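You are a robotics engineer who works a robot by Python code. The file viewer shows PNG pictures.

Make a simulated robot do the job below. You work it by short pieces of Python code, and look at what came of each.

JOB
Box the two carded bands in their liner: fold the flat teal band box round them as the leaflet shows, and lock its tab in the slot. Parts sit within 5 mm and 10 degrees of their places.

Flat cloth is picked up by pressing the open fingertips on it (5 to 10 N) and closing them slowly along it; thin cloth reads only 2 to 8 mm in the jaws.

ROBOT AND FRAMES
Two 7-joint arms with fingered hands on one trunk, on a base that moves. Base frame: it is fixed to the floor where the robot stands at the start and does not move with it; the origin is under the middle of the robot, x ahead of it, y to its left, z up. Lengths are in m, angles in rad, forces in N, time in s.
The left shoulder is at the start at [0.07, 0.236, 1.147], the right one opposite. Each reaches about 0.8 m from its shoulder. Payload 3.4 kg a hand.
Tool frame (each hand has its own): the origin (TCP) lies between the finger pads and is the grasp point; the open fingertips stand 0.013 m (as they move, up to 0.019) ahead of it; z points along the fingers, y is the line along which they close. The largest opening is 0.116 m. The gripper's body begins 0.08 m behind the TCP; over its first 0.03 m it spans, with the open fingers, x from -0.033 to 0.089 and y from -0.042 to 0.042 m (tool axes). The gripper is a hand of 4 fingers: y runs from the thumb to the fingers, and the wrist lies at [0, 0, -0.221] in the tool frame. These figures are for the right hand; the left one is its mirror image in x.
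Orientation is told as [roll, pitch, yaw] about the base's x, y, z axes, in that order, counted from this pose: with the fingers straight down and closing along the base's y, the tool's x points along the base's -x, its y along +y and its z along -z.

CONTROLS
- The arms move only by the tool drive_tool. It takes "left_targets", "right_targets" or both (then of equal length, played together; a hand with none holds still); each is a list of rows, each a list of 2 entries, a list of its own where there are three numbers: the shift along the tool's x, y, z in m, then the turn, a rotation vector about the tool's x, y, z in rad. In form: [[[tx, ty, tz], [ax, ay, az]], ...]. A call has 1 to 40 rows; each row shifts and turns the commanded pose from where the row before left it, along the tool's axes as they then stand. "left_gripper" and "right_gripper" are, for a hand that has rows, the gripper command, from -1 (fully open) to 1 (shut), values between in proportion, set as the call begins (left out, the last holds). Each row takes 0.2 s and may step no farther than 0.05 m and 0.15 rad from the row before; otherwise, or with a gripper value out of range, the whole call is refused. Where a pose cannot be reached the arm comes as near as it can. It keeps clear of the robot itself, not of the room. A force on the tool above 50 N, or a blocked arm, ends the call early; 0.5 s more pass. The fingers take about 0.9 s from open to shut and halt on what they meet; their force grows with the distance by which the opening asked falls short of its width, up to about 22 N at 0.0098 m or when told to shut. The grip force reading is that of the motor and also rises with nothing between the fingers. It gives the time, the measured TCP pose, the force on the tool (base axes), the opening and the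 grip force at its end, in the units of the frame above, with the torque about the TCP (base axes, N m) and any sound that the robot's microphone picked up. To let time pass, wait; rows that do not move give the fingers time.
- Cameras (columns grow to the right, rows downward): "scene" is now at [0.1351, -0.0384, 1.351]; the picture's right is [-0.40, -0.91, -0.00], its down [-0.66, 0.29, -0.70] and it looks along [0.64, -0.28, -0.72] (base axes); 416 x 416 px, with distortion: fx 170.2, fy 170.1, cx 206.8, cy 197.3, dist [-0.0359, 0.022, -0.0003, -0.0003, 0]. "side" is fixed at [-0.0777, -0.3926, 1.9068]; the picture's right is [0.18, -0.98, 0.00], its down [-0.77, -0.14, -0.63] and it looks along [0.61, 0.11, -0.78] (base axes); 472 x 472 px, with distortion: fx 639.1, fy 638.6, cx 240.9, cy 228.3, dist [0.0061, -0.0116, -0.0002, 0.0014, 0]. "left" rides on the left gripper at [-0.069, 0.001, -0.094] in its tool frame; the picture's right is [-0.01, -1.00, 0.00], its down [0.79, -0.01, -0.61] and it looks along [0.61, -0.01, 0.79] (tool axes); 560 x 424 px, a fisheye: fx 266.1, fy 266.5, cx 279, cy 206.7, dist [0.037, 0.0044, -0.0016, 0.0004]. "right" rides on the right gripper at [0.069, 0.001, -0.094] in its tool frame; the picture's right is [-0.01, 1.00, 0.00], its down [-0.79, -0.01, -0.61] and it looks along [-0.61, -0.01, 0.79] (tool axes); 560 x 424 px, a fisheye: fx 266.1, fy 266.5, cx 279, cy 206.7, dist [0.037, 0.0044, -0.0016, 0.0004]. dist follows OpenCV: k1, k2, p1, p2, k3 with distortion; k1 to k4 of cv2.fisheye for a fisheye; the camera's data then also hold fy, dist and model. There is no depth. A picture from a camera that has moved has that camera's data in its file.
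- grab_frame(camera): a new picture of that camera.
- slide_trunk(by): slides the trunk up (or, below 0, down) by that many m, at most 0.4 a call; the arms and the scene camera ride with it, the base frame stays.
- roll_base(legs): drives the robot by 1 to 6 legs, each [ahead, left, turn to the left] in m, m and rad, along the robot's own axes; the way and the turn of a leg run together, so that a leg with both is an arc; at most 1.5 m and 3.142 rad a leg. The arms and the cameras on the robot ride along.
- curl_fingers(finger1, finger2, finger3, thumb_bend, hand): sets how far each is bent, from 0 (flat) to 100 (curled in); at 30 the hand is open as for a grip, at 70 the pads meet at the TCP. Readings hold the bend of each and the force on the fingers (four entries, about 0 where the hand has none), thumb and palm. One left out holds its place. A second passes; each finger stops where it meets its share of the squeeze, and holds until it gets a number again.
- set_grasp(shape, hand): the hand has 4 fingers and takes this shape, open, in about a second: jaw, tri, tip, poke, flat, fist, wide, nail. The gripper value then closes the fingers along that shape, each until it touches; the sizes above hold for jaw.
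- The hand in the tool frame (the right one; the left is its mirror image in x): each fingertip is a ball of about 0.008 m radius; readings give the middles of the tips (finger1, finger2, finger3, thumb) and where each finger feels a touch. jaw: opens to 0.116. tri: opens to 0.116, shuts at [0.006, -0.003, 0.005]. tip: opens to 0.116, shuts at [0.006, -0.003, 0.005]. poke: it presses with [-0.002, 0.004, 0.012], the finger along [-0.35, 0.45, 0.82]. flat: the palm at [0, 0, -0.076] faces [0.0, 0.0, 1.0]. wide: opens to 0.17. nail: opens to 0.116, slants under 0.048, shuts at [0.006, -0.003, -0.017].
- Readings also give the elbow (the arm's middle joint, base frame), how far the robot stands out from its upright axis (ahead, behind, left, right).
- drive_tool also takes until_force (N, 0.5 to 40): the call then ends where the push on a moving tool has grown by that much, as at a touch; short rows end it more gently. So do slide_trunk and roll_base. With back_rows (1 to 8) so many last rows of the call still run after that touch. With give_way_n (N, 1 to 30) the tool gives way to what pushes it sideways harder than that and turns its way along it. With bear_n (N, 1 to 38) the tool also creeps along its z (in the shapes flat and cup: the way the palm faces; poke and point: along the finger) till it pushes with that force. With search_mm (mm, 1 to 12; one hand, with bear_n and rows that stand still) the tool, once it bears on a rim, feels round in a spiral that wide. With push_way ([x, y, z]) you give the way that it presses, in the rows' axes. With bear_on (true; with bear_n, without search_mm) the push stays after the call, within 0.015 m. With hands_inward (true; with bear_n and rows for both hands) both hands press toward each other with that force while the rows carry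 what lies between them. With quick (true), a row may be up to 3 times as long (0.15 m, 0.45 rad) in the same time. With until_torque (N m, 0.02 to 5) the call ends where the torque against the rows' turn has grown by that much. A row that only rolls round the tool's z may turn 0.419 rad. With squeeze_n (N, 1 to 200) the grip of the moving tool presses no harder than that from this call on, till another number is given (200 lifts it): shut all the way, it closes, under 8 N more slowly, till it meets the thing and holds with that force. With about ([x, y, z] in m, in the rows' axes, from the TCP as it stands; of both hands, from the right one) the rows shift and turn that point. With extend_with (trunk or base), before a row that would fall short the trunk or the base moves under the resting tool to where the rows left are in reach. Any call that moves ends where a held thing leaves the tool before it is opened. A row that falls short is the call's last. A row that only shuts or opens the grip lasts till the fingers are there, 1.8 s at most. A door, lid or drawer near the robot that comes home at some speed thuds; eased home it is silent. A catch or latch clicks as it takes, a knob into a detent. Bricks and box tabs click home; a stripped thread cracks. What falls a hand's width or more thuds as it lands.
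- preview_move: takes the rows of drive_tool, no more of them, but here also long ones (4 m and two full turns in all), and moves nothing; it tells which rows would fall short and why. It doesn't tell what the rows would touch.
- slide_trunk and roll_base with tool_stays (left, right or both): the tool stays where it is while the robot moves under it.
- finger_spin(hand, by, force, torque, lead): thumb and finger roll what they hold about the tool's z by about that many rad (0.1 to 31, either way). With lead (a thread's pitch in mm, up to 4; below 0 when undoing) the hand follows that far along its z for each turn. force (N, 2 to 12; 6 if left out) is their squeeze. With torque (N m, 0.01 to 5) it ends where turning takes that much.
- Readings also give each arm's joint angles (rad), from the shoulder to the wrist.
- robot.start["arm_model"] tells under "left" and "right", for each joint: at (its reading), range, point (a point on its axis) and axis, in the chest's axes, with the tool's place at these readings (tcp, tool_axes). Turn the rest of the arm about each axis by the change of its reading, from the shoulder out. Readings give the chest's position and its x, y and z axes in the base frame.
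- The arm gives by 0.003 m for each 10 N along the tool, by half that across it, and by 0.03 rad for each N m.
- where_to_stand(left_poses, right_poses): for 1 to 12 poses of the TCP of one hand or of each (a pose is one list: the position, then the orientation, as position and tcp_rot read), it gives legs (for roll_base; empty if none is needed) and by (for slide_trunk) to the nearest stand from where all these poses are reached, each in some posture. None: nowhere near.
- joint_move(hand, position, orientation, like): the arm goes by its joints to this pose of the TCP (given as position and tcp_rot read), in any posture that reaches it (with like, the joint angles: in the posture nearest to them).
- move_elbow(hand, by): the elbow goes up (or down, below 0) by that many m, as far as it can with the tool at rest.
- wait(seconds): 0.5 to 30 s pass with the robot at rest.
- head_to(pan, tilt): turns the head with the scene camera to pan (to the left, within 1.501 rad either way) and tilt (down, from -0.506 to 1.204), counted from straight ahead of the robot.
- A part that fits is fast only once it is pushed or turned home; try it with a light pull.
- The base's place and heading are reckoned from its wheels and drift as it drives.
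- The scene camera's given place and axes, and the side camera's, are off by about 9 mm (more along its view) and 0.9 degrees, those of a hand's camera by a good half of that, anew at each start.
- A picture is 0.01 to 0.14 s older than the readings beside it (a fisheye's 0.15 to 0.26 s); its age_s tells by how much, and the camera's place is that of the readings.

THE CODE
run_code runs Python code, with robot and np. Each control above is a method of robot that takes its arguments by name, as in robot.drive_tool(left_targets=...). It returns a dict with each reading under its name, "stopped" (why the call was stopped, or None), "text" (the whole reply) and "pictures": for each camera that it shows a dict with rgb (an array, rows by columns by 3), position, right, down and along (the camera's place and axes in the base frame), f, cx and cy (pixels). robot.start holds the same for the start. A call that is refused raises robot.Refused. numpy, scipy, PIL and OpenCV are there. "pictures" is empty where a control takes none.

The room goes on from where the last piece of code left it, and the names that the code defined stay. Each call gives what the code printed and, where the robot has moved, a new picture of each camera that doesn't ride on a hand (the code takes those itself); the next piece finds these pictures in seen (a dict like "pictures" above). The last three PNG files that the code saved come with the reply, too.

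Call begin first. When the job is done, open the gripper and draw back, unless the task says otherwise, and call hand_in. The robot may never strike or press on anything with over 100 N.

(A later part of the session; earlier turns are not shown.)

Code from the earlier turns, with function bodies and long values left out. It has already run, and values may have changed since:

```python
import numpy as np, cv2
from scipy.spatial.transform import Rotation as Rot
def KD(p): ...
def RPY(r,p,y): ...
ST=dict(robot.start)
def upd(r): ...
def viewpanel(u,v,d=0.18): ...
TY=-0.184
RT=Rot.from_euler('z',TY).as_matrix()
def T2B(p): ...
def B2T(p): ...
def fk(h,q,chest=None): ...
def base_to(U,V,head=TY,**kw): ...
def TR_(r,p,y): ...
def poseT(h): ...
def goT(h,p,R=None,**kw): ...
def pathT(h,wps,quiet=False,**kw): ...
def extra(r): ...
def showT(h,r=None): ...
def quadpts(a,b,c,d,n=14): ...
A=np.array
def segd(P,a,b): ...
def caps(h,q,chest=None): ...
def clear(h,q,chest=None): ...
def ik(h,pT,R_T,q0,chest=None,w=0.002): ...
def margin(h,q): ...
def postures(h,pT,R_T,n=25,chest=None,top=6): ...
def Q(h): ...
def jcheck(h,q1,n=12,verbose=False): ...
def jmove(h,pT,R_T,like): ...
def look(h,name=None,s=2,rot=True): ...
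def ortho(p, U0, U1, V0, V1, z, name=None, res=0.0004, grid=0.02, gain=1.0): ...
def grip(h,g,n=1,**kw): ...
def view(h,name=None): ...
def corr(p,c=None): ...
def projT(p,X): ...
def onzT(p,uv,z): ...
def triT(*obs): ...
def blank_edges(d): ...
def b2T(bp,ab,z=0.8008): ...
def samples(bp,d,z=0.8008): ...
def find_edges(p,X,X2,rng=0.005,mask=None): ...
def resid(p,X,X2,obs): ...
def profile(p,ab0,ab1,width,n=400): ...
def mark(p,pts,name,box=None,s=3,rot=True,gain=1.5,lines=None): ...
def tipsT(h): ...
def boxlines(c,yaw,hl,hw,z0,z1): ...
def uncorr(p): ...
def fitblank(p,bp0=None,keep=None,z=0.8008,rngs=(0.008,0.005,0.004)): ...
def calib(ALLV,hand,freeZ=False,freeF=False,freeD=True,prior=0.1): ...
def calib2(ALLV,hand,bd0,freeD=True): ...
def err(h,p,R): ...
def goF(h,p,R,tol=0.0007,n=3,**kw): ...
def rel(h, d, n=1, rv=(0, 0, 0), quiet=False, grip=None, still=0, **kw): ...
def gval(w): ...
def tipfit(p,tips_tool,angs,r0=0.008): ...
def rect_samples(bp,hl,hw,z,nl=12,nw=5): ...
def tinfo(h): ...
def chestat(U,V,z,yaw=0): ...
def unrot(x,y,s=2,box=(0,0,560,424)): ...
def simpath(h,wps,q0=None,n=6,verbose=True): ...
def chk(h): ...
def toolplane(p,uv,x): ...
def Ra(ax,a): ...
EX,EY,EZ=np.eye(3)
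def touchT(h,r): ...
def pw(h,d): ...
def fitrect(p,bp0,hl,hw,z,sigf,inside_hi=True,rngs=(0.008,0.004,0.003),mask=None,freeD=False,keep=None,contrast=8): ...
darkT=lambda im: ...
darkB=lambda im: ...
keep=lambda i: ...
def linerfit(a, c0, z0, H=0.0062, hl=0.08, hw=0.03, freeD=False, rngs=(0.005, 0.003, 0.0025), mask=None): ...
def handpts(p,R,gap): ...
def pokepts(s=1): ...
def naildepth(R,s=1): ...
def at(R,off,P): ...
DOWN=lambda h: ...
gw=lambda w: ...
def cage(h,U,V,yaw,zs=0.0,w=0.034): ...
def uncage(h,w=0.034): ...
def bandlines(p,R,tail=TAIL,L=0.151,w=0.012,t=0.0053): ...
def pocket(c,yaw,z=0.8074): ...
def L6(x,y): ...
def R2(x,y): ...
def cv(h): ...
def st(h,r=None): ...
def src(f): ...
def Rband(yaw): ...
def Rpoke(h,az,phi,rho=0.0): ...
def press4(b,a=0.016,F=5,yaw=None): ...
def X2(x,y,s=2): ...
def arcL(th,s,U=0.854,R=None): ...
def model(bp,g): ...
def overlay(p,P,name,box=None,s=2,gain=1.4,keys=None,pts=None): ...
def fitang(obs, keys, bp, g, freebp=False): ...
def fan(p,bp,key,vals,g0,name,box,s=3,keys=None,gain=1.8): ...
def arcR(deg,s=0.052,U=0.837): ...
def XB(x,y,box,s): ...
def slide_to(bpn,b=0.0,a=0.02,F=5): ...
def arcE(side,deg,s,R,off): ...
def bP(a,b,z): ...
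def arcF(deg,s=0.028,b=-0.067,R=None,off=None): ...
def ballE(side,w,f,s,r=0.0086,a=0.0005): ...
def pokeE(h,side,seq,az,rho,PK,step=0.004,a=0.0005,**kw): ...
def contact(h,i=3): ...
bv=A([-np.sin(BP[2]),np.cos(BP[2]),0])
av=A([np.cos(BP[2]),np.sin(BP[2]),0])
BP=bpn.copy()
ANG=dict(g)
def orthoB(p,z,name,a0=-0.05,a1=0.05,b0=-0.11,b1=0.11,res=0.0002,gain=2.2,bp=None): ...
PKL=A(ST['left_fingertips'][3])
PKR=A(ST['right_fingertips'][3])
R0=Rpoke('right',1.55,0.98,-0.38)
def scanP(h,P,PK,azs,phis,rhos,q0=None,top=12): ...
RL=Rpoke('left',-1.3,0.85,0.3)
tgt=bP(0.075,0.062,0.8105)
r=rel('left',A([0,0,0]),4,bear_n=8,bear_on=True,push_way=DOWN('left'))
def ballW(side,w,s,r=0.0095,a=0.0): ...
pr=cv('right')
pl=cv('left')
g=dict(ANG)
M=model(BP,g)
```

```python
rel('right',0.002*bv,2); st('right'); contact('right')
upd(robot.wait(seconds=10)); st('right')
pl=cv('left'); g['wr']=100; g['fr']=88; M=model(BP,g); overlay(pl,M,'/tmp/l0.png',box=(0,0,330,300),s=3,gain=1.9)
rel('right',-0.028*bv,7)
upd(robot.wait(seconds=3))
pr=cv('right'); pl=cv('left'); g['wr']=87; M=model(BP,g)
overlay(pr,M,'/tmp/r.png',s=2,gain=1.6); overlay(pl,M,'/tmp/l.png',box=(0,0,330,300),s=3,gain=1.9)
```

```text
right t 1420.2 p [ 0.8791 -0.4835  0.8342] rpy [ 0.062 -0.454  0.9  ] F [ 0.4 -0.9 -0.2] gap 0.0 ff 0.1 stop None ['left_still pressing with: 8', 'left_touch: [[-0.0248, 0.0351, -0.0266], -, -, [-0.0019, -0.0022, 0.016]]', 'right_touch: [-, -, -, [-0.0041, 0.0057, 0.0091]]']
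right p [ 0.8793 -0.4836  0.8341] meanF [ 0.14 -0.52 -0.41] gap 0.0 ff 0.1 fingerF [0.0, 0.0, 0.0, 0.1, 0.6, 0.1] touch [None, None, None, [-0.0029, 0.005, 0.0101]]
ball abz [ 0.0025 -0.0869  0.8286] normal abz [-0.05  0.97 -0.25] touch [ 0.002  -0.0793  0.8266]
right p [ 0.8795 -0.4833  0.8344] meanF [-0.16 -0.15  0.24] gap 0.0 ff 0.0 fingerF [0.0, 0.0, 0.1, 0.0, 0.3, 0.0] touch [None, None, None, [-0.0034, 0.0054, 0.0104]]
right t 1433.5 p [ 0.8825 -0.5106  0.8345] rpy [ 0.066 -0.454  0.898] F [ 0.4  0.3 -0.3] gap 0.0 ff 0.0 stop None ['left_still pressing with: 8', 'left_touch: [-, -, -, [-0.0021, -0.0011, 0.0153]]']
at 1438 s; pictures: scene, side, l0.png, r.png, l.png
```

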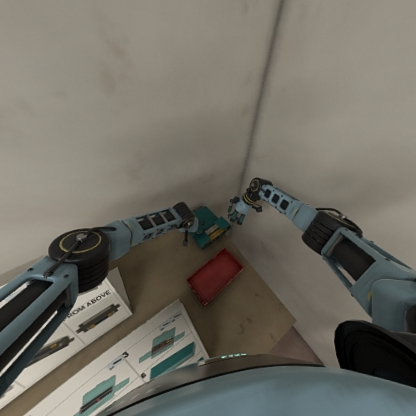

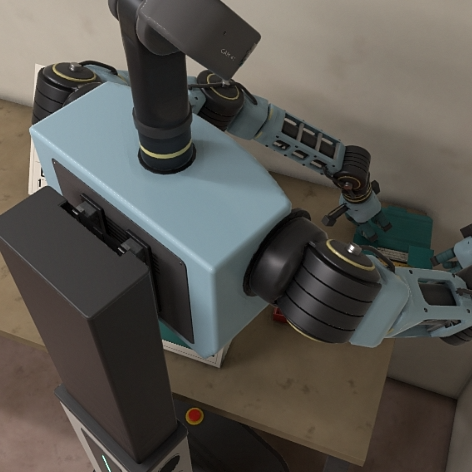

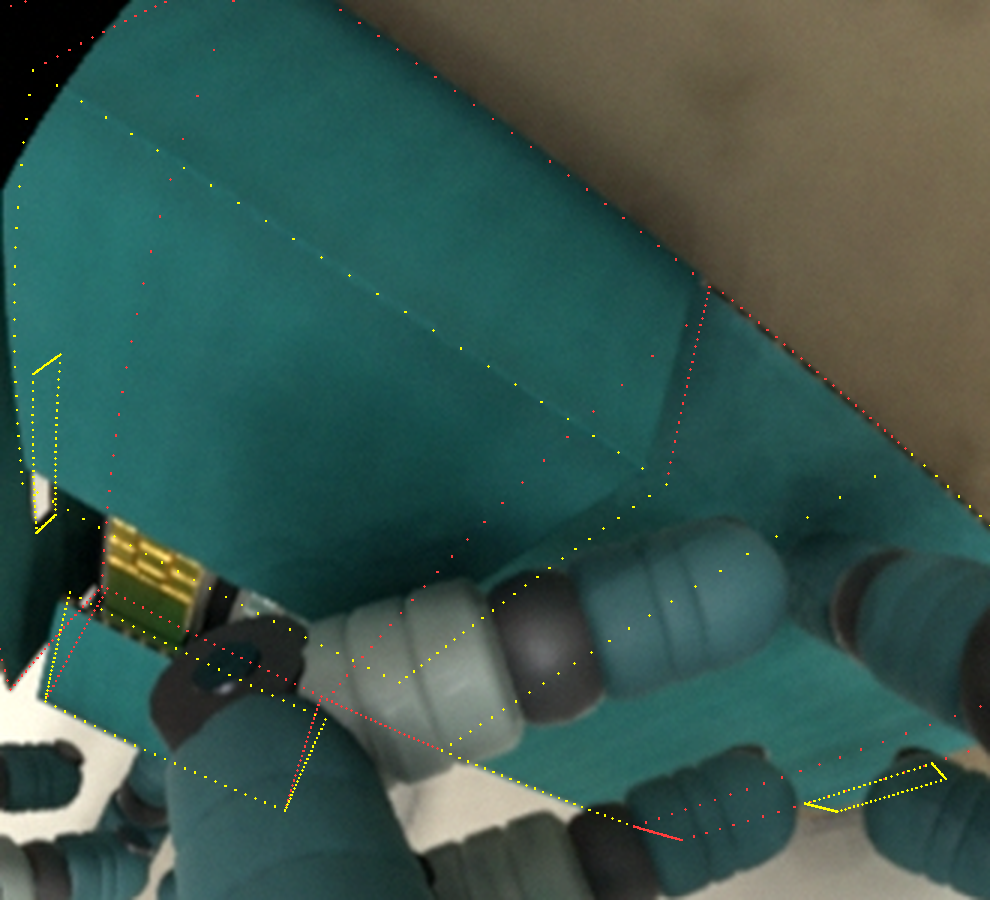

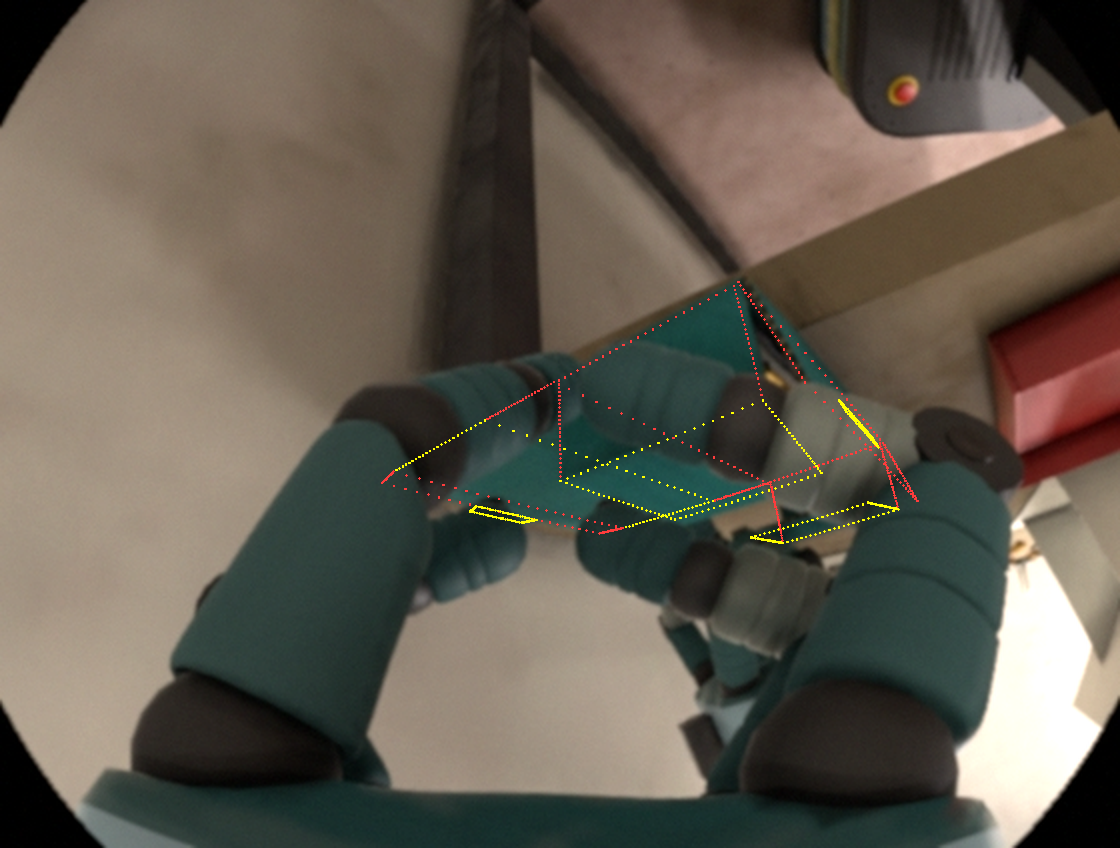

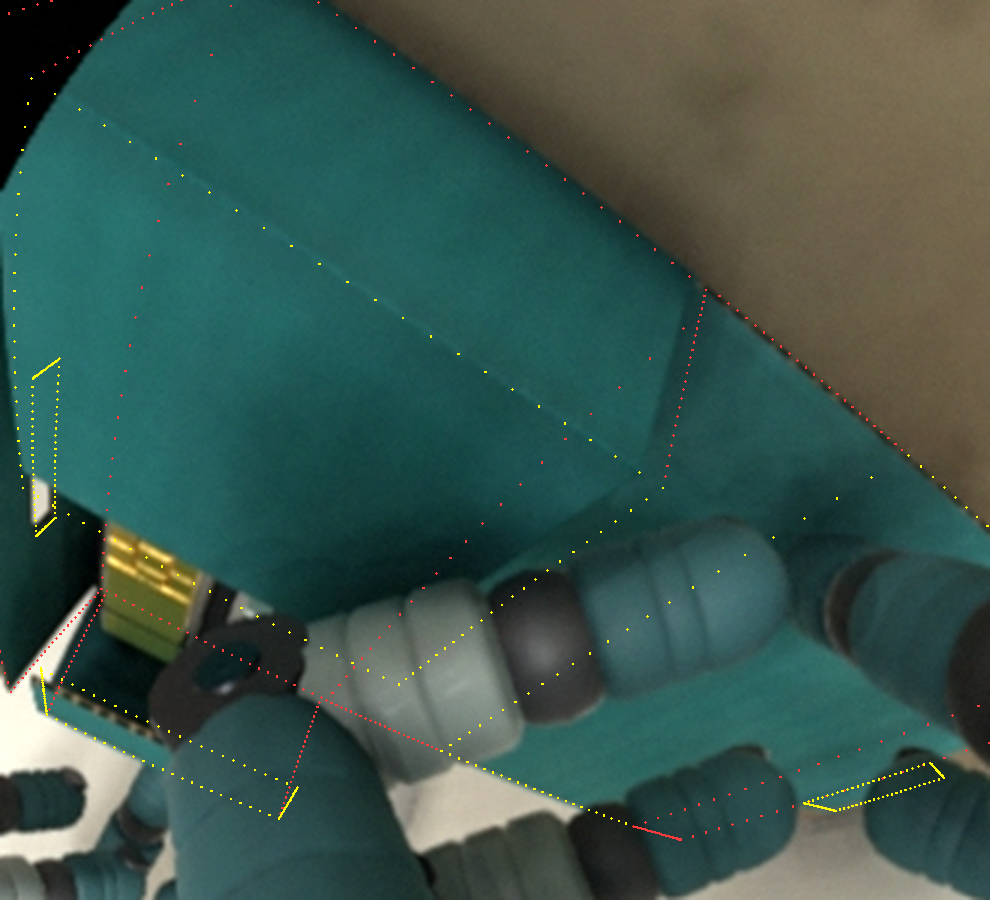

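```python
ANG.update(wr=86,fr=87,wl=87,fl=89)
rel('left',A([0,0,0.012]),3); rel('left',A([0,0,0.07])+0.02*bv,3)
print('hold-down scan')
for yaw in (np.pi+0.134,np.pi-0.2,np.pi-0.5,0.134):
    for roll in (0,0.2):
        R=Ra(EX,-roll)@RPY(0,0,yaw) if False else Rot.from_rotvec(av*(-roll)).as_matrix()@RPY(0,0,yaw)
        P=bP(-0.005,0.131,0.845); q,e=ik('left',P,R,Q('left')); print(round(yaw,2),roll,R[:,2].round(2),round(e,4),q.round(2),round(margin('left',q),2),clear('left',q))
print('lift scan')
PKR=A(ST['right_fingertips'][3])
for a_ in (0.075,0.09):
    print(a_,bP(a_,-0.083,0.79))
    scanP('right',bP(a_,-0.083,0.79),PKR,(1.0,1.2,1.4,1.6),(0.98,1.1,1.2),(-0.38,-0.6,-0.8,-1.0),top=8)
```

```text
left t 1439.0 p [ 0.9324 -0.3236  0.8256] rpy [0.034 0.316 2.532] F [0.6 0.2 0.1] gap 0.0 ff 0.0 stop None []
left t 1440.2 p [ 0.9268 -0.3049  0.8968] rpy [0.034 0.318 2.531] F [ 0.   0.3 -0.3] gap 0.0 ff 0.1 stop None []
hold-down scan
3.28 0 [ 0.  0. -1.] 0.0001 [ 0.7   0.03 -1.08  1.17 -2.52  1.53  2.98] 0.02 (np.float64(0.038), 'upper-leaflet')
3.28 0.2 [ 0.03 -0.2  -0.98] 0.0001 [ 0.61  0.18 -1.05  1.38 -2.51  1.37  2.98] 0.02 (np.float64(0.027), 'upper-leaflet')
2.94 0 [ 0.  0. -1.] 0.0 [ 1.2   0.09 -1.85  1.17 -1.82  1.16  2.91] 0.1 (np.float64(0.073), 'fore-leaflet')
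2.94 0.2 [ 0.03 -0.2  -0.98] 0.0 [ 1.17  0.26 -1.83  1.38 -1.95  0.97  2.98] 0.02 (np.float64(0.049), 'fore-leaflet')
2.64 0 [ 0.  0. -1.] 0.0 [ 1.21  0.08 -1.86  1.17 -1.8   1.15  2.61] 0.39 (np.float64(0.075), 'fore-leaflet')
2.64 0.2 [ 0.03 -0.2  -0.98] 0.0 [ 1.21  0.25 -1.88  1.38 -1.91  0.94  2.7 ] 0.31 (np.float64(0.052), 'fore-leaflet')
0.13 0 [ 0.  0. -1.] 0.0001 [ 1.27  0.06 -1.96  1.17 -1.72  1.09  0.11] 0.47 (np.float64(0.082), 'fore-leaflet')
0.13 0.2 [ 0.03 -0.2  -0.98] 0.0001 [ 1.34  0.19 -2.06  1.38 -1.77  0.81  0.23] 0.5 (np.float64(0.068), 'fore-leaflet')
lift scan
0.075 [ 0.952  -0.4686  0.79  ]
(np.float64(0.168), 1.0, 0.98, -0.38, np.float64(0.0), array([ 0.9 ,  0.2 , -1.08,  0.43, -1.76,  0.78,  0.81]), (np.float64(0.034), 'cam-table'))
(np.float64(0.111), 1.0, 0.98, -0.6, np.float64(0.0), array([ 0.78,  0.34, -1.05,  0.72, -1.89,  0.65,  0.8 ]), (np.float64(0.023), 'cam-table'))
(np.float64(0.111), 1.2, 0.98, -0.6, np.float64(0.0), array([ 0.85,  0.24, -1.  ,  0.46, -1.65,  0.74,  0.32]), (np.float64(0.023), 'cam-table'))
(np.float64(0.106), 1.0, 1.1, -0.38, np.float64(0.0001), array([ 0.89,  0.18, -0.97,  0.32, -1.59,  0.77,  0.58]), (np.float64(0.023), 'cam-table'))
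(np.float64(0.063), 1.2, 0.98, -0.8, np.float64(0.0), array([ 0.75,  0.33, -0.96,  0.62, -1.63,  0.64,  0.14]), (np.float64(0.013), 'cam-table'))
(np.float64(0.06), 1.0, 0.98, -0.8, np.float64(0.0), array([ 0.69,  0.39, -1.01,  0.83, -1.93,  0.52,  0.66]), (np.float64(0.013), 'cam-table'))
(np.float64(0.048), 1.0, 1.1, -0.6, np.float64(0.0), array([ 0.75,  0.34, -0.97,  0.66, -1.67,  0.62,  0.57]), (np.float64(0.01), 'cam-table'))
(np.float64(0.016), 1.0, 0.98, -1.0, np.float64(0.0), array([ 0.63,  0.42, -0.98,  0.87, -1.85,  0.39,  0.39]), (np.float64(0.004), 'cam-table'))
0.09 [ 0.9669 -0.4666  0.79  ]
(np.float64(0.112), 1.0, 0.98, -0.6, np.float64(0.0), array([ 0.84,  0.25, -1.06,  0.54, -1.8 ,  0.63,  0.69]), (np.float64(0.023), 'cam-table'))
(np.float64(0.061), 1.0, 0.98, -0.8, np.float64(0.0), array([ 0.75,  0.32, -1.03,  0.7 , -1.85,  0.51,  0.58]), (np.float64(0.013), 'cam-table'))
(np.float64(0.054), 1.2, 0.98, -0.8, np.float64(0.0001), array([ 0.83,  0.2 , -0.92,  0.39, -1.56,  0.65, -0.02]), (np.float64(0.013), 'cam-table'))
(np.float64(0.047), 1.0, 1.1, -0.6, np.float64(0.0), array([ 0.81,  0.23, -0.95,  0.46, -1.6 ,  0.63,  0.43]), (np.float64(0.01), 'cam-table'))
(np.float64(0.018), 1.0, 0.98, -1.0, np.float64(0.0), array([ 0.68,  0.35, -0.98,  0.75, -1.77,  0.39,  0.3 ]), (np.float64(0.004), 'cam-table'))
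(np.float64(0.01), 1.2, 0.98, -1.0, np.float64(0.0001), array([ 0.75,  0.24, -0.81,  0.47, -1.48,  0.6 , -0.33]), (np.float64(0.004), 'cam-table'))
(np.float64(-0.001), 1.0, 1.1, -0.8, np.float64(0.0), array([ 0.71,  0.3 , -0.91,  0.62, -1.6 ,  0.51,  0.26]), (np.float64(-0.0), 'cam-table'))
(np.float64(-0.047), 1.0, 1.2, -0.6, np.float64(0.0005), array([ 0.84,  0.16, -0.8 ,  0.25, -1.43,  0.68,  0.12]), (np.float64(-0.0), 'cam-table'))
at 1440 s; pictures: scene, side
```

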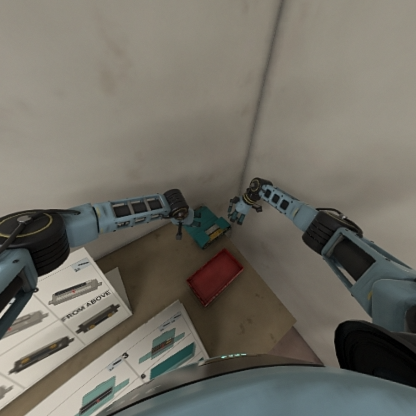

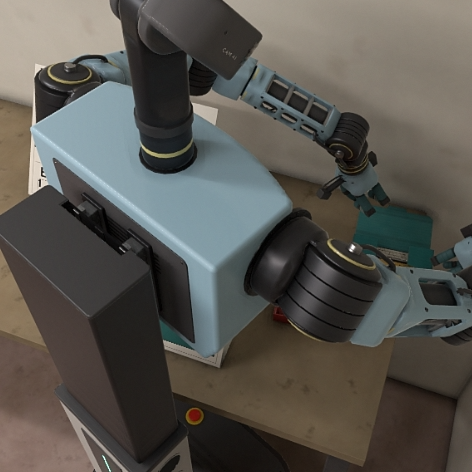

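```python
def Rfork(tilt,lean=0.0,dyaw=0.0):
    return Rot.from_rotvec(-bv*lean).as_matrix()@Rot.from_rotvec(av*tilt).as_matrix()@RPY(0,0,np.pi/2+BP[2]+dyaw)
rel('right',A([0,0,0.08])-0.01*bv,3)
upd(robot.set_grasp(shape='wide',hand='right')); print(ST['right_fingertips'])
FK=A(ST['right_fingertips'][2])
for tilt,lean in ((0.6,0),(0.6,0.15),(0.7,0.0),(0.5,0)):
    R=Rfork(tilt,lean); print(tilt,lean,'z',R[:,2].round(2),'y',R[:,1].round(2))
    w=[(at(R,FK,bP(0.10,-0.11,0.89)),R),(at(R,FK,bP(0.10,-0.076,0.776)),R),(at(R,FK,bP(0.085,-0.076,0.83)),R),(at(R,FK,bP(0.04,-0.076,0.86)),R)]
    simpath('right',w)
```

```text
right t 1441.3 p [ 0.8858 -0.5218  0.9112] rpy [ 0.062 -0.455  0.899] F [0.5 0.2 0.2] gap 0.0 ff 0.0 stop None []
[[0.0185, 0.0902, -0.0101], [-0.0185, 0.0905, -0.0098], [-0.0188, -0.09, -0.0104], [0.0156, -0.0915, -0.011]]
0.6 0 z [-0.07  0.56 -0.83] y [-0.99 -0.13 -0.  ]
[ 0.8925 -0.5135  0.8707] 0.0406 [ 1.1   0.25 -1.    0.2  -1.61  1.48 -0.66] 0.16 (np.float64(0.07), 'wrist-rwall') worst (np.float64(0.057), 'wrist-rwall')
[ 0.8879 -0.4799  0.7567] 0.0706 [ 0.92  0.19 -0.94  0.2  -1.66  1.25 -0.7 ] 0.16 (np.float64(0.022), 'cam-table') worst (np.float64(0.022), 'cam-table')
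[ 0.8731 -0.4819  0.8107] 0.039 [ 0.98  0.2  -0.88  0.2  -1.72  1.38 -0.69] 0.16 (np.float64(0.055), 'cam-table') worst (np.float64(0.022), 'cam-table')
[ 0.8285 -0.4879  0.8407] 0.0019 [ 0.99  0.25 -0.84  0.2  -1.74  1.5  -0.72] 0.16 (np.float64(0.064), 'cam-table') worst (np.float64(0.022), 'cam-table')
0.6 0.15 z [ 0.05  0.58 -0.82] y [-0.98 -0.13 -0.15]
[ 0.8963 -0.513   0.8575] 0.0324 [ 1.06  0.27 -0.95  0.2  -1.56  1.39 -0.79] 0.16 (np.float64(0.065), 'wrist-rwall') worst (np.float64(0.056), 'wrist-rwall')
[ 0.8918 -0.4793  0.7435] 0.0654 [ 0.87  0.2  -0.87  0.2  -1.63  1.16 -0.84] 0.16 (np.float64(0.007), 'cam-table') worst (np.float64(0.007), 'cam-table')
[ 0.8769 -0.4813  0.7975] 0.0324 [ 0.93  0.22 -0.8   0.2  -1.7   1.29 -0.82] 0.16 (np.float64(0.038), 'cam-table') worst (np.float64(0.007), 'cam-table')
[ 0.8323 -0.4874  0.8275] 0.0034 [ 1.    0.21 -0.76  0.05 -1.72  1.4  -0.93] 0.02 (np.float64(0.047), 'cam-table') worst (np.float64(0.007), 'cam-table')
0.7 0.0 z [-0.09  0.64 -0.76] y [-0.99 -0.13 -0.  ]
[ 0.8922 -0.5116  0.8699] 0.0524 [ 1.08  0.27 -0.96  0.2  -1.56  1.52 -0.69] 0.16 (np.float64(0.063), 'wrist-rwall') worst (np.float64(0.053), 'wrist-rwall')
[ 0.8877 -0.4779  0.7559] 0.0828 [ 0.9   0.2  -0.89  0.2  -1.63  1.3  -0.73] 0.16 (np.float64(0.018), 'cam-table') worst (np.float64(0.018), 'cam-table')
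[ 0.8728 -0.4799  0.8099] 0.0511 [ 0.96  0.22 -0.83  0.2  -1.69  1.43 -0.72] 0.16 (np.float64(0.05), 'cam-table') worst (np.float64(0.018), 'cam-table')
[ 0.8282 -0.4859  0.8399] 0.0145 [ 0.97  0.26 -0.77  0.2  -1.73  1.54 -0.75] 0.16 (np.float64(0.058), 'cam-table') worst (np.float64(0.018), 'cam-table')
0.5 0 z [-0.06  0.48 -0.88] y [-0.99 -0.13 -0.  ]
[ 0.8927 -0.5154  0.8718] 0.0291 [ 1.12  0.23 -1.04  0.2  -1.64  1.44 -0.64] 0.16 (np.float64(0.079), 'wrist-rwall') worst (np.float64(0.063), 'wrist-rwall')
[ 0.8882 -0.4817  0.7578] 0.0588 [ 0.93  0.17 -1.    0.2  -1.69  1.2  -0.66] 0.16 (np.float64(0.026), 'cam-table') worst (np.float64(0.026), 'cam-table')
[ 0.8733 -0.4837  0.8118] 0.0272 [ 1.    0.19 -0.93  0.2  -1.75  1.34 -0.65] 0.16 (np.float64(0.06), 'cam-table') worst (np.float64(0.026), 'cam-table')
[ 0.8287 -0.4897  0.8418] 0.0092 [ 1.06  0.17 -0.91  0.05 -1.76  1.44 -0.76] 0.02 (np.float64(0.071), 'cam-table') worst (np.float64(0.026), 'cam-table')
at 1442 s; pictures: scene, side
```

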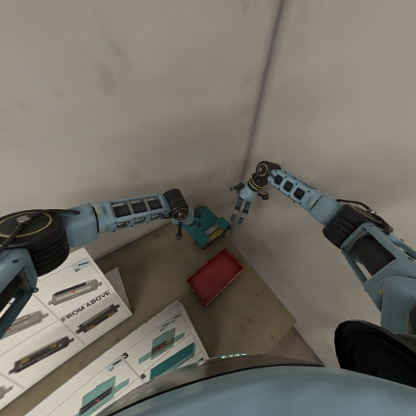

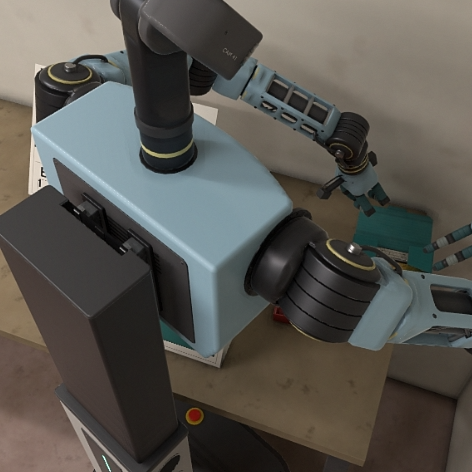

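```python
FKj=A([-0.019,-0.066,0.005])
def toB(P):
    cs,sn=np.cos(BP[2]),np.sin(BP[2]); Rb=A([[cs,sn,0],[-sn,cs,0],[0,0,1]]); return (A(P)-A([BP[0],BP[1],0]))@Rb.T
JT=A([[0.019,0.066,0.005],[-0.019,0.066,0.005],[-0.019,-0.066,0.005],[0.019,-0.066,0.005]])
q00=A([0.9,0.4,-1.0,0.8,-1.8,1.0,-0.3])
for dU in (0,-0.03):
  for tilt in (0.45,0.6):
    for lean in (0.2,0.4,0.6):
      for dy in (0,-0.4):
        R=Rot.from_rotvec(-bv*lean).as_matrix()@Rot.from_rotvec(av*tilt).as_matrix()@RPY(0,0,np.pi/2+BP[2]+dy)
        P=bP(0.08,-0.076,0.774)+A([dU,0,0]); p=at(R,FKj,P); q,e=ik('right',p,R,q00)
        print(dU,tilt,lean,dy,round(e,4),q.round(2),'near tip',toB(p+R@JT[1]-A([dU,0,0])).round(3))
```

```text
0 0.45 0.2 0 0.0396 [ 0.9   0.19 -0.94  0.2  -1.64  1.07 -0.82] near tip [-0.049 -0.076  0.748]
0 0.45 0.2 -0.4 0.0222 [ 0.91  0.17 -0.96  0.2  -1.63  1.09 -0.39] near tip [-0.044 -0.03   0.772]
0 0.45 0.4 0 0.0337 [ 0.85  0.22 -0.95  0.2  -1.43  0.95 -1.04] near tip [-0.042 -0.076  0.723]
0 0.45 0.4 -0.4 0.0151 [ 0.84  0.19 -0.91  0.2  -1.48  0.97 -0.63] near tip [-0.041 -0.03   0.747]
0 0.45 0.6 0 0.0359 [ 0.78  0.23 -0.87  0.2  -1.26  0.86 -1.32] near tip [-0.029 -0.076  0.699]
0 0.45 0.6 -0.4 0.0169 [ 0.77  0.21 -0.83  0.2  -1.3   0.87 -0.91] near tip [-0.033 -0.03   0.724]
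0 0.6 0.2 0 0.0612 [ 0.89  0.22 -0.97  0.2  -1.49  1.15 -0.89] near tip [-0.049 -0.076  0.748]
0 0.6 0.2 -0.4 0.0425 [ 0.9   0.2  -0.97  0.2  -1.5   1.18 -0.47] near tip [-0.045 -0.034  0.778]
0 0.6 0.4 0 0.0575 [ 0.84  0.24 -0.95  0.2  -1.34  1.05 -1.1 ] near tip [-0.042 -0.076  0.722]
0 0.6 0.4 -0.4 0.0373 [ 0.84  0.22 -0.88  0.2  -1.42  1.08 -0.69] near tip [-0.043 -0.034  0.753]
0 0.6 0.6 0 0.0607 [ 0.78  0.25 -0.91  0.2  -1.17  0.97 -1.35] near tip [-0.029 -0.076  0.699]
0 0.6 0.6 -0.4 0.04 [ 0.78  0.24 -0.89  0.2  -1.19  1.   -0.95] near tip [-0.037 -0.034  0.729]
-0.03 0.45 0.2 0 0.0215 [ 0.88  0.21 -0.93  0.2  -1.63  1.1  -0.85] near tip [-0.049 -0.076  0.748]
-0.03 0.45 0.2 -0.4 0.0039 [ 0.88  0.19 -0.91  0.21 -1.66  1.13 -0.43] near tip [-0.044 -0.03   0.772]
-0.03 0.45 0.4 0 0.0164 [ 0.81  0.24 -0.88  0.2  -1.47  0.98 -1.09] near tip [-0.042 -0.076  0.723]
-0.03 0.45 0.4 -0.4 0.0001 [ 0.74  0.29 -0.82  0.4  -1.58  1.   -0.56] near tip [-0.041 -0.03   0.747]
-0.03 0.45 0.6 0 0.0196 [ 0.74  0.25 -0.79  0.2  -1.3   0.9  -1.36] near tip [-0.029 -0.076  0.699]
-0.03 0.45 0.6 -0.4 0.0007 [ 0.7   0.24 -0.66  0.25 -1.45  0.92 -0.93] near tip [-0.033 -0.03   0.724]
-0.03 0.6 0.2 0 0.0438 [ 0.87  0.24 -0.96  0.2  -1.49  1.18 -0.92] near tip [-0.049 -0.076  0.748]
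-0.03 0.6 0.2 -0.4 0.0248 [ 0.87  0.22 -0.92  0.2  -1.53  1.21 -0.5 ] near tip [-0.045 -0.034  0.778]
-0.03 0.6 0.4 0 0.0409 [ 0.81  0.26 -0.89  0.2  -1.37  1.08 -1.14] near tip [-0.042 -0.076  0.722]
-0.03 0.6 0.4 -0.4 0.0205 [ 0.81  0.25 -0.91  0.2  -1.36  1.11 -0.73] near tip [-0.043 -0.034  0.753]
-0.03 0.6 0.6 0 0.0449 [ 0.75  0.27 -0.88  0.2  -1.18  1.01 -1.39] near tip [-0.029 -0.076  0.699]
-0.03 0.6 0.6 -0.4 0.0242 [ 0.74  0.25 -0.78  0.2  -1.28  1.04 -0.99] near tip [-0.037 -0.034  0.729]
at 1442 s; pictures: none, as the robot has not moved
```

```python
print(TY)
cp=A(ST['chest position']); cR=A(ST['chest axes']).T
bx=A(ST['robot x, y, heading']); print(bx, B2T(cp))
def chestfor(dhead,dz=0.0,dU=0.0,dV=0.0):
    Rz=Rot.from_rotvec([0,0,dhead]).as_matrix(); o=A([bx[0],bx[1],0])
    return (o+Rz@(cp-o)+A([0,0,dz])+RT@A([dU,dV,0]), Rz@cR)
for dh,dz in ((0,0),(0,-0.025),(0.17,-0.02),(0.25,-0.02)):
    ch=chestfor(dh,dz); print('--- dh',dh,'dz',dz)
    for az,phi,rho in ((1.55,0.98,-0.38),(1.45,1.05,-0.38),(1.7,1.05,-0.4)):
        R=Rpoke('right',az,phi,rho); q,e=ik('right',at(R,PKR,bP(0.09,-0.079,0.783)),R,Q('right'),chest=ch); print('R',az,phi,rho,round(e,4),q.round(2),clear('right',q,ch))
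    for yaw in (0.134,np.pi+0.134-0.3):
        R=RPY(0,0,yaw); q,e=ik('left',bP(-0.005,0.133,0.84),R,A([1.27,0.06,-1.96,1.17,-1.72,1.09,yaw]),chest=ch); print('L',round(yaw,2),round(e,4),q.round(2),round(margin('left',q),2),clear('left',q,ch))
```

```text
-0.184
[ 0.3948 -0.1801 -0.534 ] [ 0.4253 -0.104   1.3032]
--- dh 0 dz 0
R 1.55 0.98 -0.38 0.044 [ 1.    0.12 -1.23  0.2  -1.43  0.94  0.12] (np.float64(0.047), 'cam-table')
R 1.45 1.05 -0.38 0.0424 [ 0.98  0.13 -1.18  0.2  -1.39  0.92  0.16] (np.float64(0.04), 'cam-table')
R 1.7 1.05 -0.4 0.0609 [ 0.99  0.13 -1.12  0.2  -1.47  1.03 -0.06] (np.float64(0.048), 'cam-table')
L 0.13 0.0 [ 1.26  0.06 -1.96  1.16 -1.72  1.08  0.11] 0.47 (np.float64(0.08), 'fore-leaflet')
L 2.98 0.0 [ 1.26  0.06 -1.96  1.16 -1.72  1.08  2.95] 0.05 (np.float64(0.08), 'fore-leaflet')
--- dh 0 dz -0.025
R 1.55 0.98 -0.38 0.0334 [ 1.02  0.11 -1.09  0.2  -1.58  1.    0.14] (np.float64(0.041), 'cam-table')
R 1.45 1.05 -0.38 0.0316 [ 1.02  0.14 -1.18  0.2  -1.4   0.98  0.18] (np.float64(0.034), 'cam-table')
R 1.7 1.05 -0.4 0.0506 [ 1.03  0.14 -1.11  0.2  -1.49  1.08 -0.04] (np.float64(0.042), 'cam-table')
L 0.13 0.0 [ 1.31  0.1  -1.94  1.24 -1.71  1.12  0.14] 0.5 (np.float64(0.069), 'fore-leaflet')
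L 2.98 0.0 [ 1.31  0.1  -1.94  1.24 -1.71  1.12  2.98] 0.02 (np.float64(0.069), 'fore-leaflet')
--- dh 0.17 dz -0.02
R 1.55 0.98 -0.38 0.0078 [ 0.97  0.29 -0.97  0.2  -1.56  1.03  0.09] (np.float64(0.031), 'cam-table')
R 1.45 1.05 -0.38 0.0065 [ 0.95  0.3  -0.93  0.2  -1.51  1.02  0.13] (np.float64(0.024), 'cam-table')
R 1.7 1.05 -0.4 0.0256 [ 0.97  0.31 -0.98  0.2  -1.49  1.11 -0.09] (np.float64(0.032), 'cam-table')
L 0.13 0.0 [ 1.24 -0.18 -1.92  0.94 -1.68  1.15 -0.06] 0.22 (np.float64(0.088), 'cam-wall')
L 2.98 0.0 [ 1.24 -0.18 -1.92  0.94 -1.68  1.15  2.78] 0.22 (np.float64(0.091), 'fore-leaflet')
--- dh 0.25 dz -0.02
R 1.55 0.98 -0.38 0.0001 [ 0.86  0.48 -0.95  0.46 -1.56  1.04  0.2 ] (np.float64(0.028), 'cam-table')
R 1.45 1.05 -0.38 0.0001 [ 0.82  0.51 -0.9   0.49 -1.51  1.01  0.26] (np.float64(0.021), 'cam-table')
R 1.7 1.05 -0.4 0.0142 [ 0.94  0.39 -0.94  0.2  -1.46  1.13 -0.11] (np.float64(0.026), 'cam-table')
L 0.13 0.0 [ 1.2  -0.33 -1.92  0.76 -1.67  1.17 -0.17] 0.08 (np.float64(0.079), 'upper-leaflet')
L 2.98 0.0 [ 1.2  -0.33 -1.92  0.76 -1.67  1.17  2.67] 0.08 (np.float64(0.079), 'upper-leaflet')
at 1442 s; pictures: none, as the robot has not moved
```

```python
BPs=BP.copy(); BP=A([0.848,-0.385,-0.27])
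for az,phi,rho in ((1.2,0.98,-0.38),(1.15,1.05,-0.35),(1.3,1.0,-0.4)):
    R=Rpoke('right',az,phi,rho); P=bP(0.09,-0.079,0.783); q,e=ik('right',at(R,PKR,P),R,Q('right')); print('R',P.round(3),az,phi,rho,round(e,4),q.round(2),clear('right',q))
for roll in (0,0.15):
    R=Rot.from_rotvec(A([np.cos(-0.27),np.sin(-0.27),0])*-roll).as_matrix()@RPY(0,0,np.pi-0.27); q,e=ik('left',bP(-0.005,0.133,0.84),R,Q('left')); print('L',round(e,4),q.round(2),round(margin('left',q),2),clear('left',q))
BP=BPs
upd(robot.set_grasp(shape='jaw',hand='right'))
Rv=RPY(0,0,BP[2])
simpath('right',[(bP(0,-0.07,0.95),Rv),(bP(0,0,0.92),Rv),(bP(0,0,0.835),Rv),(A([0.848,-0.385,0.835]),RPY(0,0,-0.27))])
```

```text
R [ 0.914 -0.485  0.783] 1.2 0.98 -0.38 0.0 [ 0.83  0.34 -1.05  0.57 -1.69  0.86  0.58] (np.float64(0.028), 'cam-table')
R [ 0.914 -0.485  0.783] 1.15 1.05 -0.35 0.0001 [ 0.82  0.33 -1.    0.52 -1.63  0.87  0.56] (np.float64(0.022), 'cam-table')
R [ 0.914 -0.485  0.783] 1.3 1.0 -0.4 0.0002 [ 0.88  0.26 -1.    0.38 -1.61  0.91  0.31] (np.float64(0.025), 'cam-table')
L 0.0 [ 1.19  0.1  -1.83  1.06 -1.78  1.14  2.71] 0.29 (np.float64(0.064), 'fore-leaflet')
L 0.0 [ 1.17  0.22 -1.8   1.17 -1.76  1.01  2.67] 0.33 (np.float64(0.043), 'fore-leaflet')
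[ 0.8759 -0.4657  0.95  ] 0.0 [ 1.07  0.53 -1.18  1.26 -2.02  1.54  1.74] 0.46 (np.float64(0.093), 'wrist-wall') worst (np.float64(0.093), 'wrist-wall')
[ 0.8666 -0.3963  0.92  ] 0.0 [ 1.    0.45 -1.23  1.34 -2.08  1.52  1.91] 0.49 (np.float64(0.098), 'wrist-wall') worst (np.float64(0.093), 'wrist-wall')
[ 0.8666 -0.3963  0.835 ] 0.0 [ 0.91  0.34 -1.29  1.1  -2.14  1.32  1.82] 0.68 (np.float64(0.1), 'wrist-wall') worst (np.float64(0.093), 'wrist-wall')
[ 0.848 -0.385  0.835] 0.0 [ 0.85  0.39 -1.24  1.22 -2.2   1.36  2.28] 0.64 (np.float64(0.1), 'neck-table') worst (np.float64(0.093), 'wrist-wall')
at 1443 s; pictures: scene, side
```

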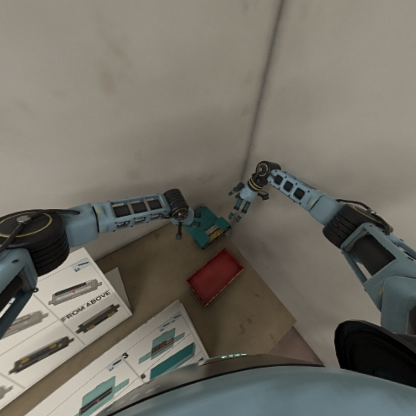

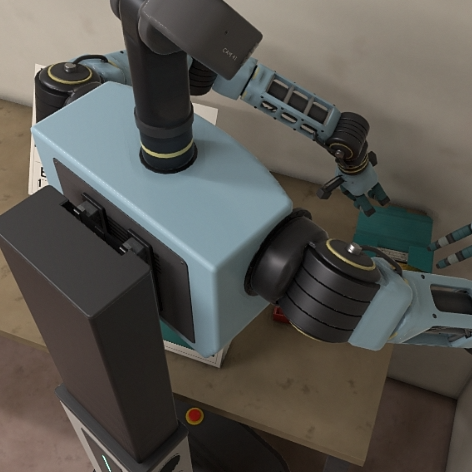

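```python
RLv=Rot.from_rotvec([-0.15,0,0]).as_matrix()@RPY(0,0,2.5)
w=[((0.89,-0.27,0.97),RLv),((0.85,-0.215,0.98),RLv)]
simpath('left',w)
pathT('left',w); upd(robot.set_grasp(shape='jaw',hand='left')); chk('left')
pathT('right',[(bP(0,-0.07,0.94),Rv),(bP(0,0,0.90),Rv)],grip=gval(0.078))
goF('right',bP(0.001,0,0.865),Rv,step=0.01)
print(toB(tipsT('right')))
pr=cv('right'); pl=cv('left'); M=model(BP,ANG)
overlay(pr,M,'/tmp/r.png',s=2,gain=1.6); overlay(pl,M,'/tmp/l.png',s=2,gain=1.6,pts=tipsT('right'))
```

```text
[ 0.89 -0.27  0.97] 0.0 [ 1.43  0.3  -1.74  1.42 -1.67  1.2   2.42] 0.58 (np.float64(0.061), 'wrist-wall') worst (np.float64(0.061), 'wrist-wall')
[ 0.85  -0.215  0.98 ] 0.0 [ 1.46  0.51 -1.77  1.78 -1.73  1.2   2.58] 0.43 (np.float64(0.101), 'wrist-wall') worst (np.float64(0.061), 'wrist-wall')
left t 1444.9 p [ 0.8525 -0.2175  0.9821] rpy [0.122 0.09  2.502] F [ 0.2 -0.5 -0.1] gap 0.0 ff 0.0 stop None []
   q [ 1.47  0.52 -1.78  1.78 -1.73  1.19  2.57] (np.float64(0.1), 'wrist-wall')
right t 1449.2 p [ 0.8654 -0.3967  0.8993] rpy [-0.006 -0.001  0.135] F [ 0.3 -0.4 -0.3] gap 0.0784 ff 0.0 stop None []
right t 1452.2 p [ 0.8671 -0.3968  0.8644] rpy [ 0.001 -0.003  0.134] F [-0.2  0.5  0.7] gap 0.0784 ff 0.1 stop None []
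[[-0.0185  0.0461  0.8593]
 [ 0.0193  0.0471  0.8592]
 [ 0.02   -0.0479  0.8597]
 [-0.0182 -0.0478  0.8594]]
at 1453 s; pictures: scene, side, r.png, l.png
```

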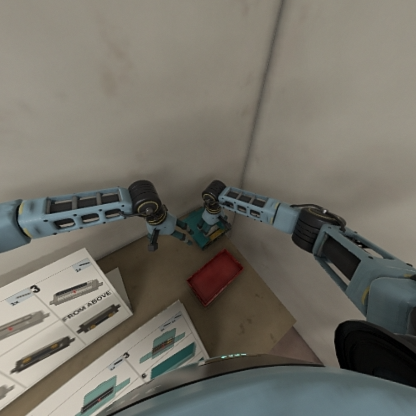

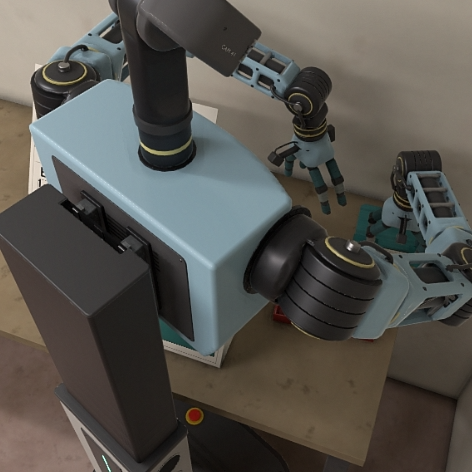

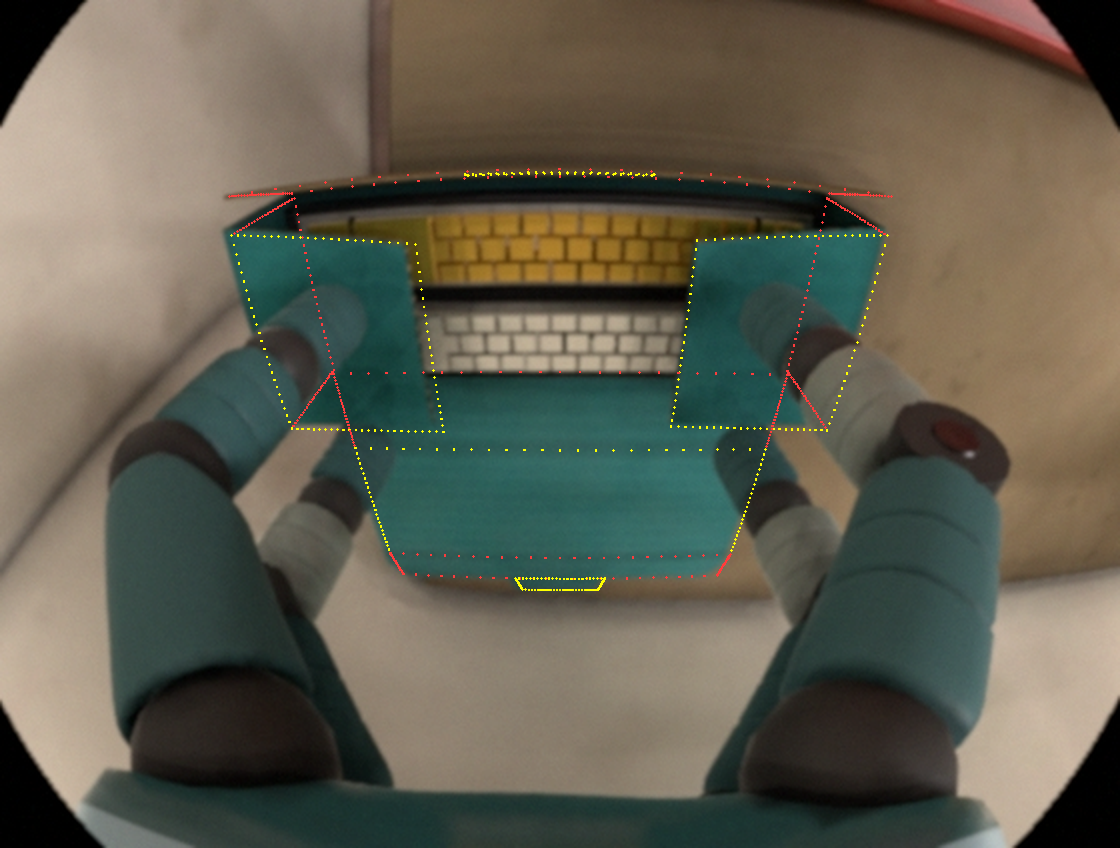

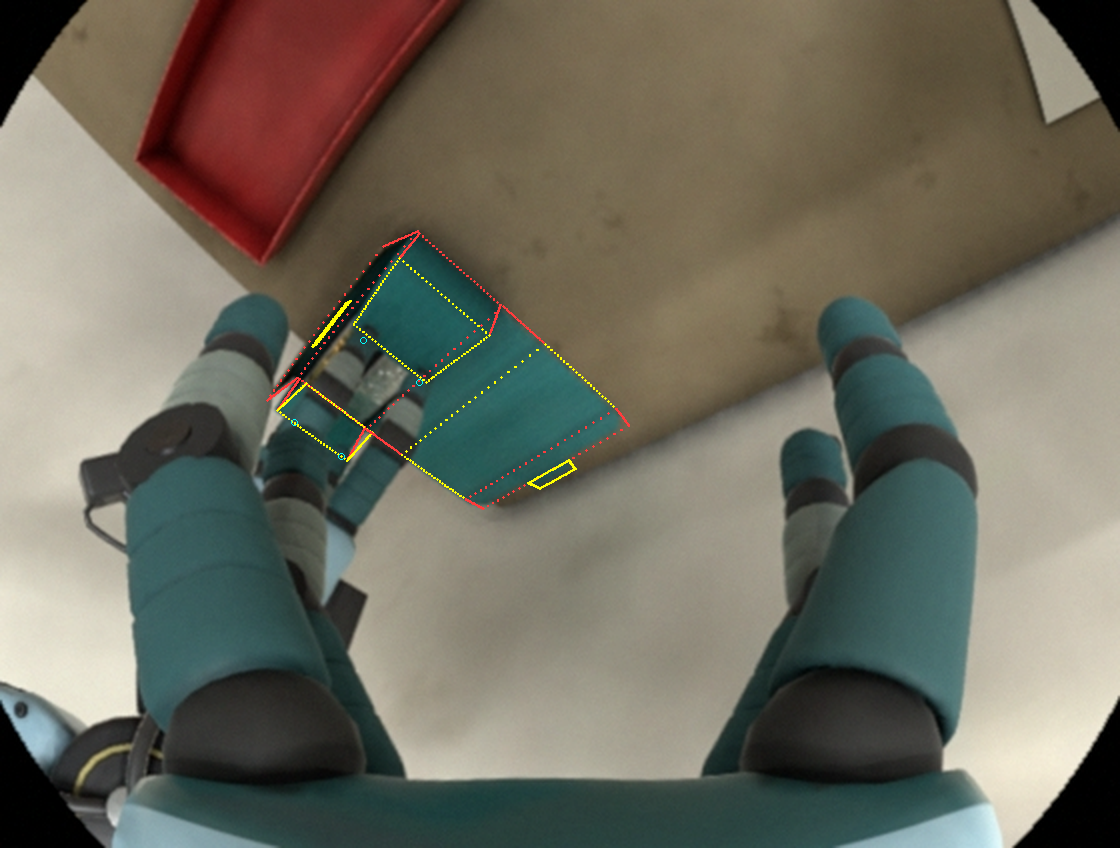

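```python
rel('right',(0,0,-0.024),8,quiet=True); showT('right')
rel('right',(0,0,-0.010),8,until_force=2.5)
r=rel('right',(0,0,0),4,bear_n=5); print(ST['right_finger forces'], toB(tipsT('right')))
rel('right',(-0.020,0.005,0),6,bear_n=5)
p,R=poseT('right'); print(p)
pr=cv('right'); pl=cv('left'); bq=BP+A([-0.019,0.005,0]); g=dict(ANG); g.update(wl=91,wr=91,fl=113,fr=113); M=model(bq,g)
overlay(pr,M,'/tmp/r.png',s=2,gain=1.6); overlay(pl,M,'/tmp/l.png',box=(60,60,360,290),s=4,gain=1.6)
```

```text
right t 1455.4 p [ 0.867  -0.3954  0.8419] rpy [-0.004 -0.008  0.133] F [ 0.8 -0.1  0.1] gap 0.078 ff 0.0 stop None 
right t 1457.4 p [ 0.8686 -0.3975  0.8362] rpy [-0.003 -0.004  0.135] F [0.5 1.7 0.9] gap 0.0786 ff 0.1 stop stopped in row 7 (right hand): the force on the tool changed by as much as was asked; the commanded pose now lies on the row's line, as far along as the tool got ['right_touch: [[0.0204, 0.0521, 0.0136], -, -, [0.0225, -0.052, 0.0133]]', "stopped in row 7 (right hand): the force on the tool changed by as much as was asked; the commanded pose now lies on the row's line, as far along as the tool got"]
right t 1458.4 p [ 0.8686 -0.3974  0.8358] rpy [-0.002 -0.006  0.134] F [0.6 0.1 5.3] gap 0.078 ff 0.1 stop None ['left_mean force: [0.2, -0.05, 0.03]', 'right_mean force: [-0.5, 0.33, 3.26]', 'right_touch: [-, [-0.017, 0.0525, 0.0134], [-0.0131, -0.0523, 0.0135], [0.0203, -0.0523, 0.0132]]']
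[0.0, 1.7, 0.4, 0.0, 2.1, 0.1] [[-0.0178  0.0462  0.8313]
 [ 0.0207  0.0464  0.8305]
 [ 0.0214 -0.0486  0.8313]
 [-0.0168 -0.0485  0.8309]]
right t 1460.3 p [ 0.8473 -0.3924  0.835 ] rpy [-0.002 -0.005  0.131] F [ 1.5 -1.1  3.4] gap 0.0782 ff 0.1 stop None ['right_touch: [-, [-0.0179, 0.0521, 0.0129], [-0.0149, -0.0528, 0.0123], -]']
[ 0.8473 -0.3924  0.835 ]
at 1461 s; pictures: scene, side, r.png, l.png
```

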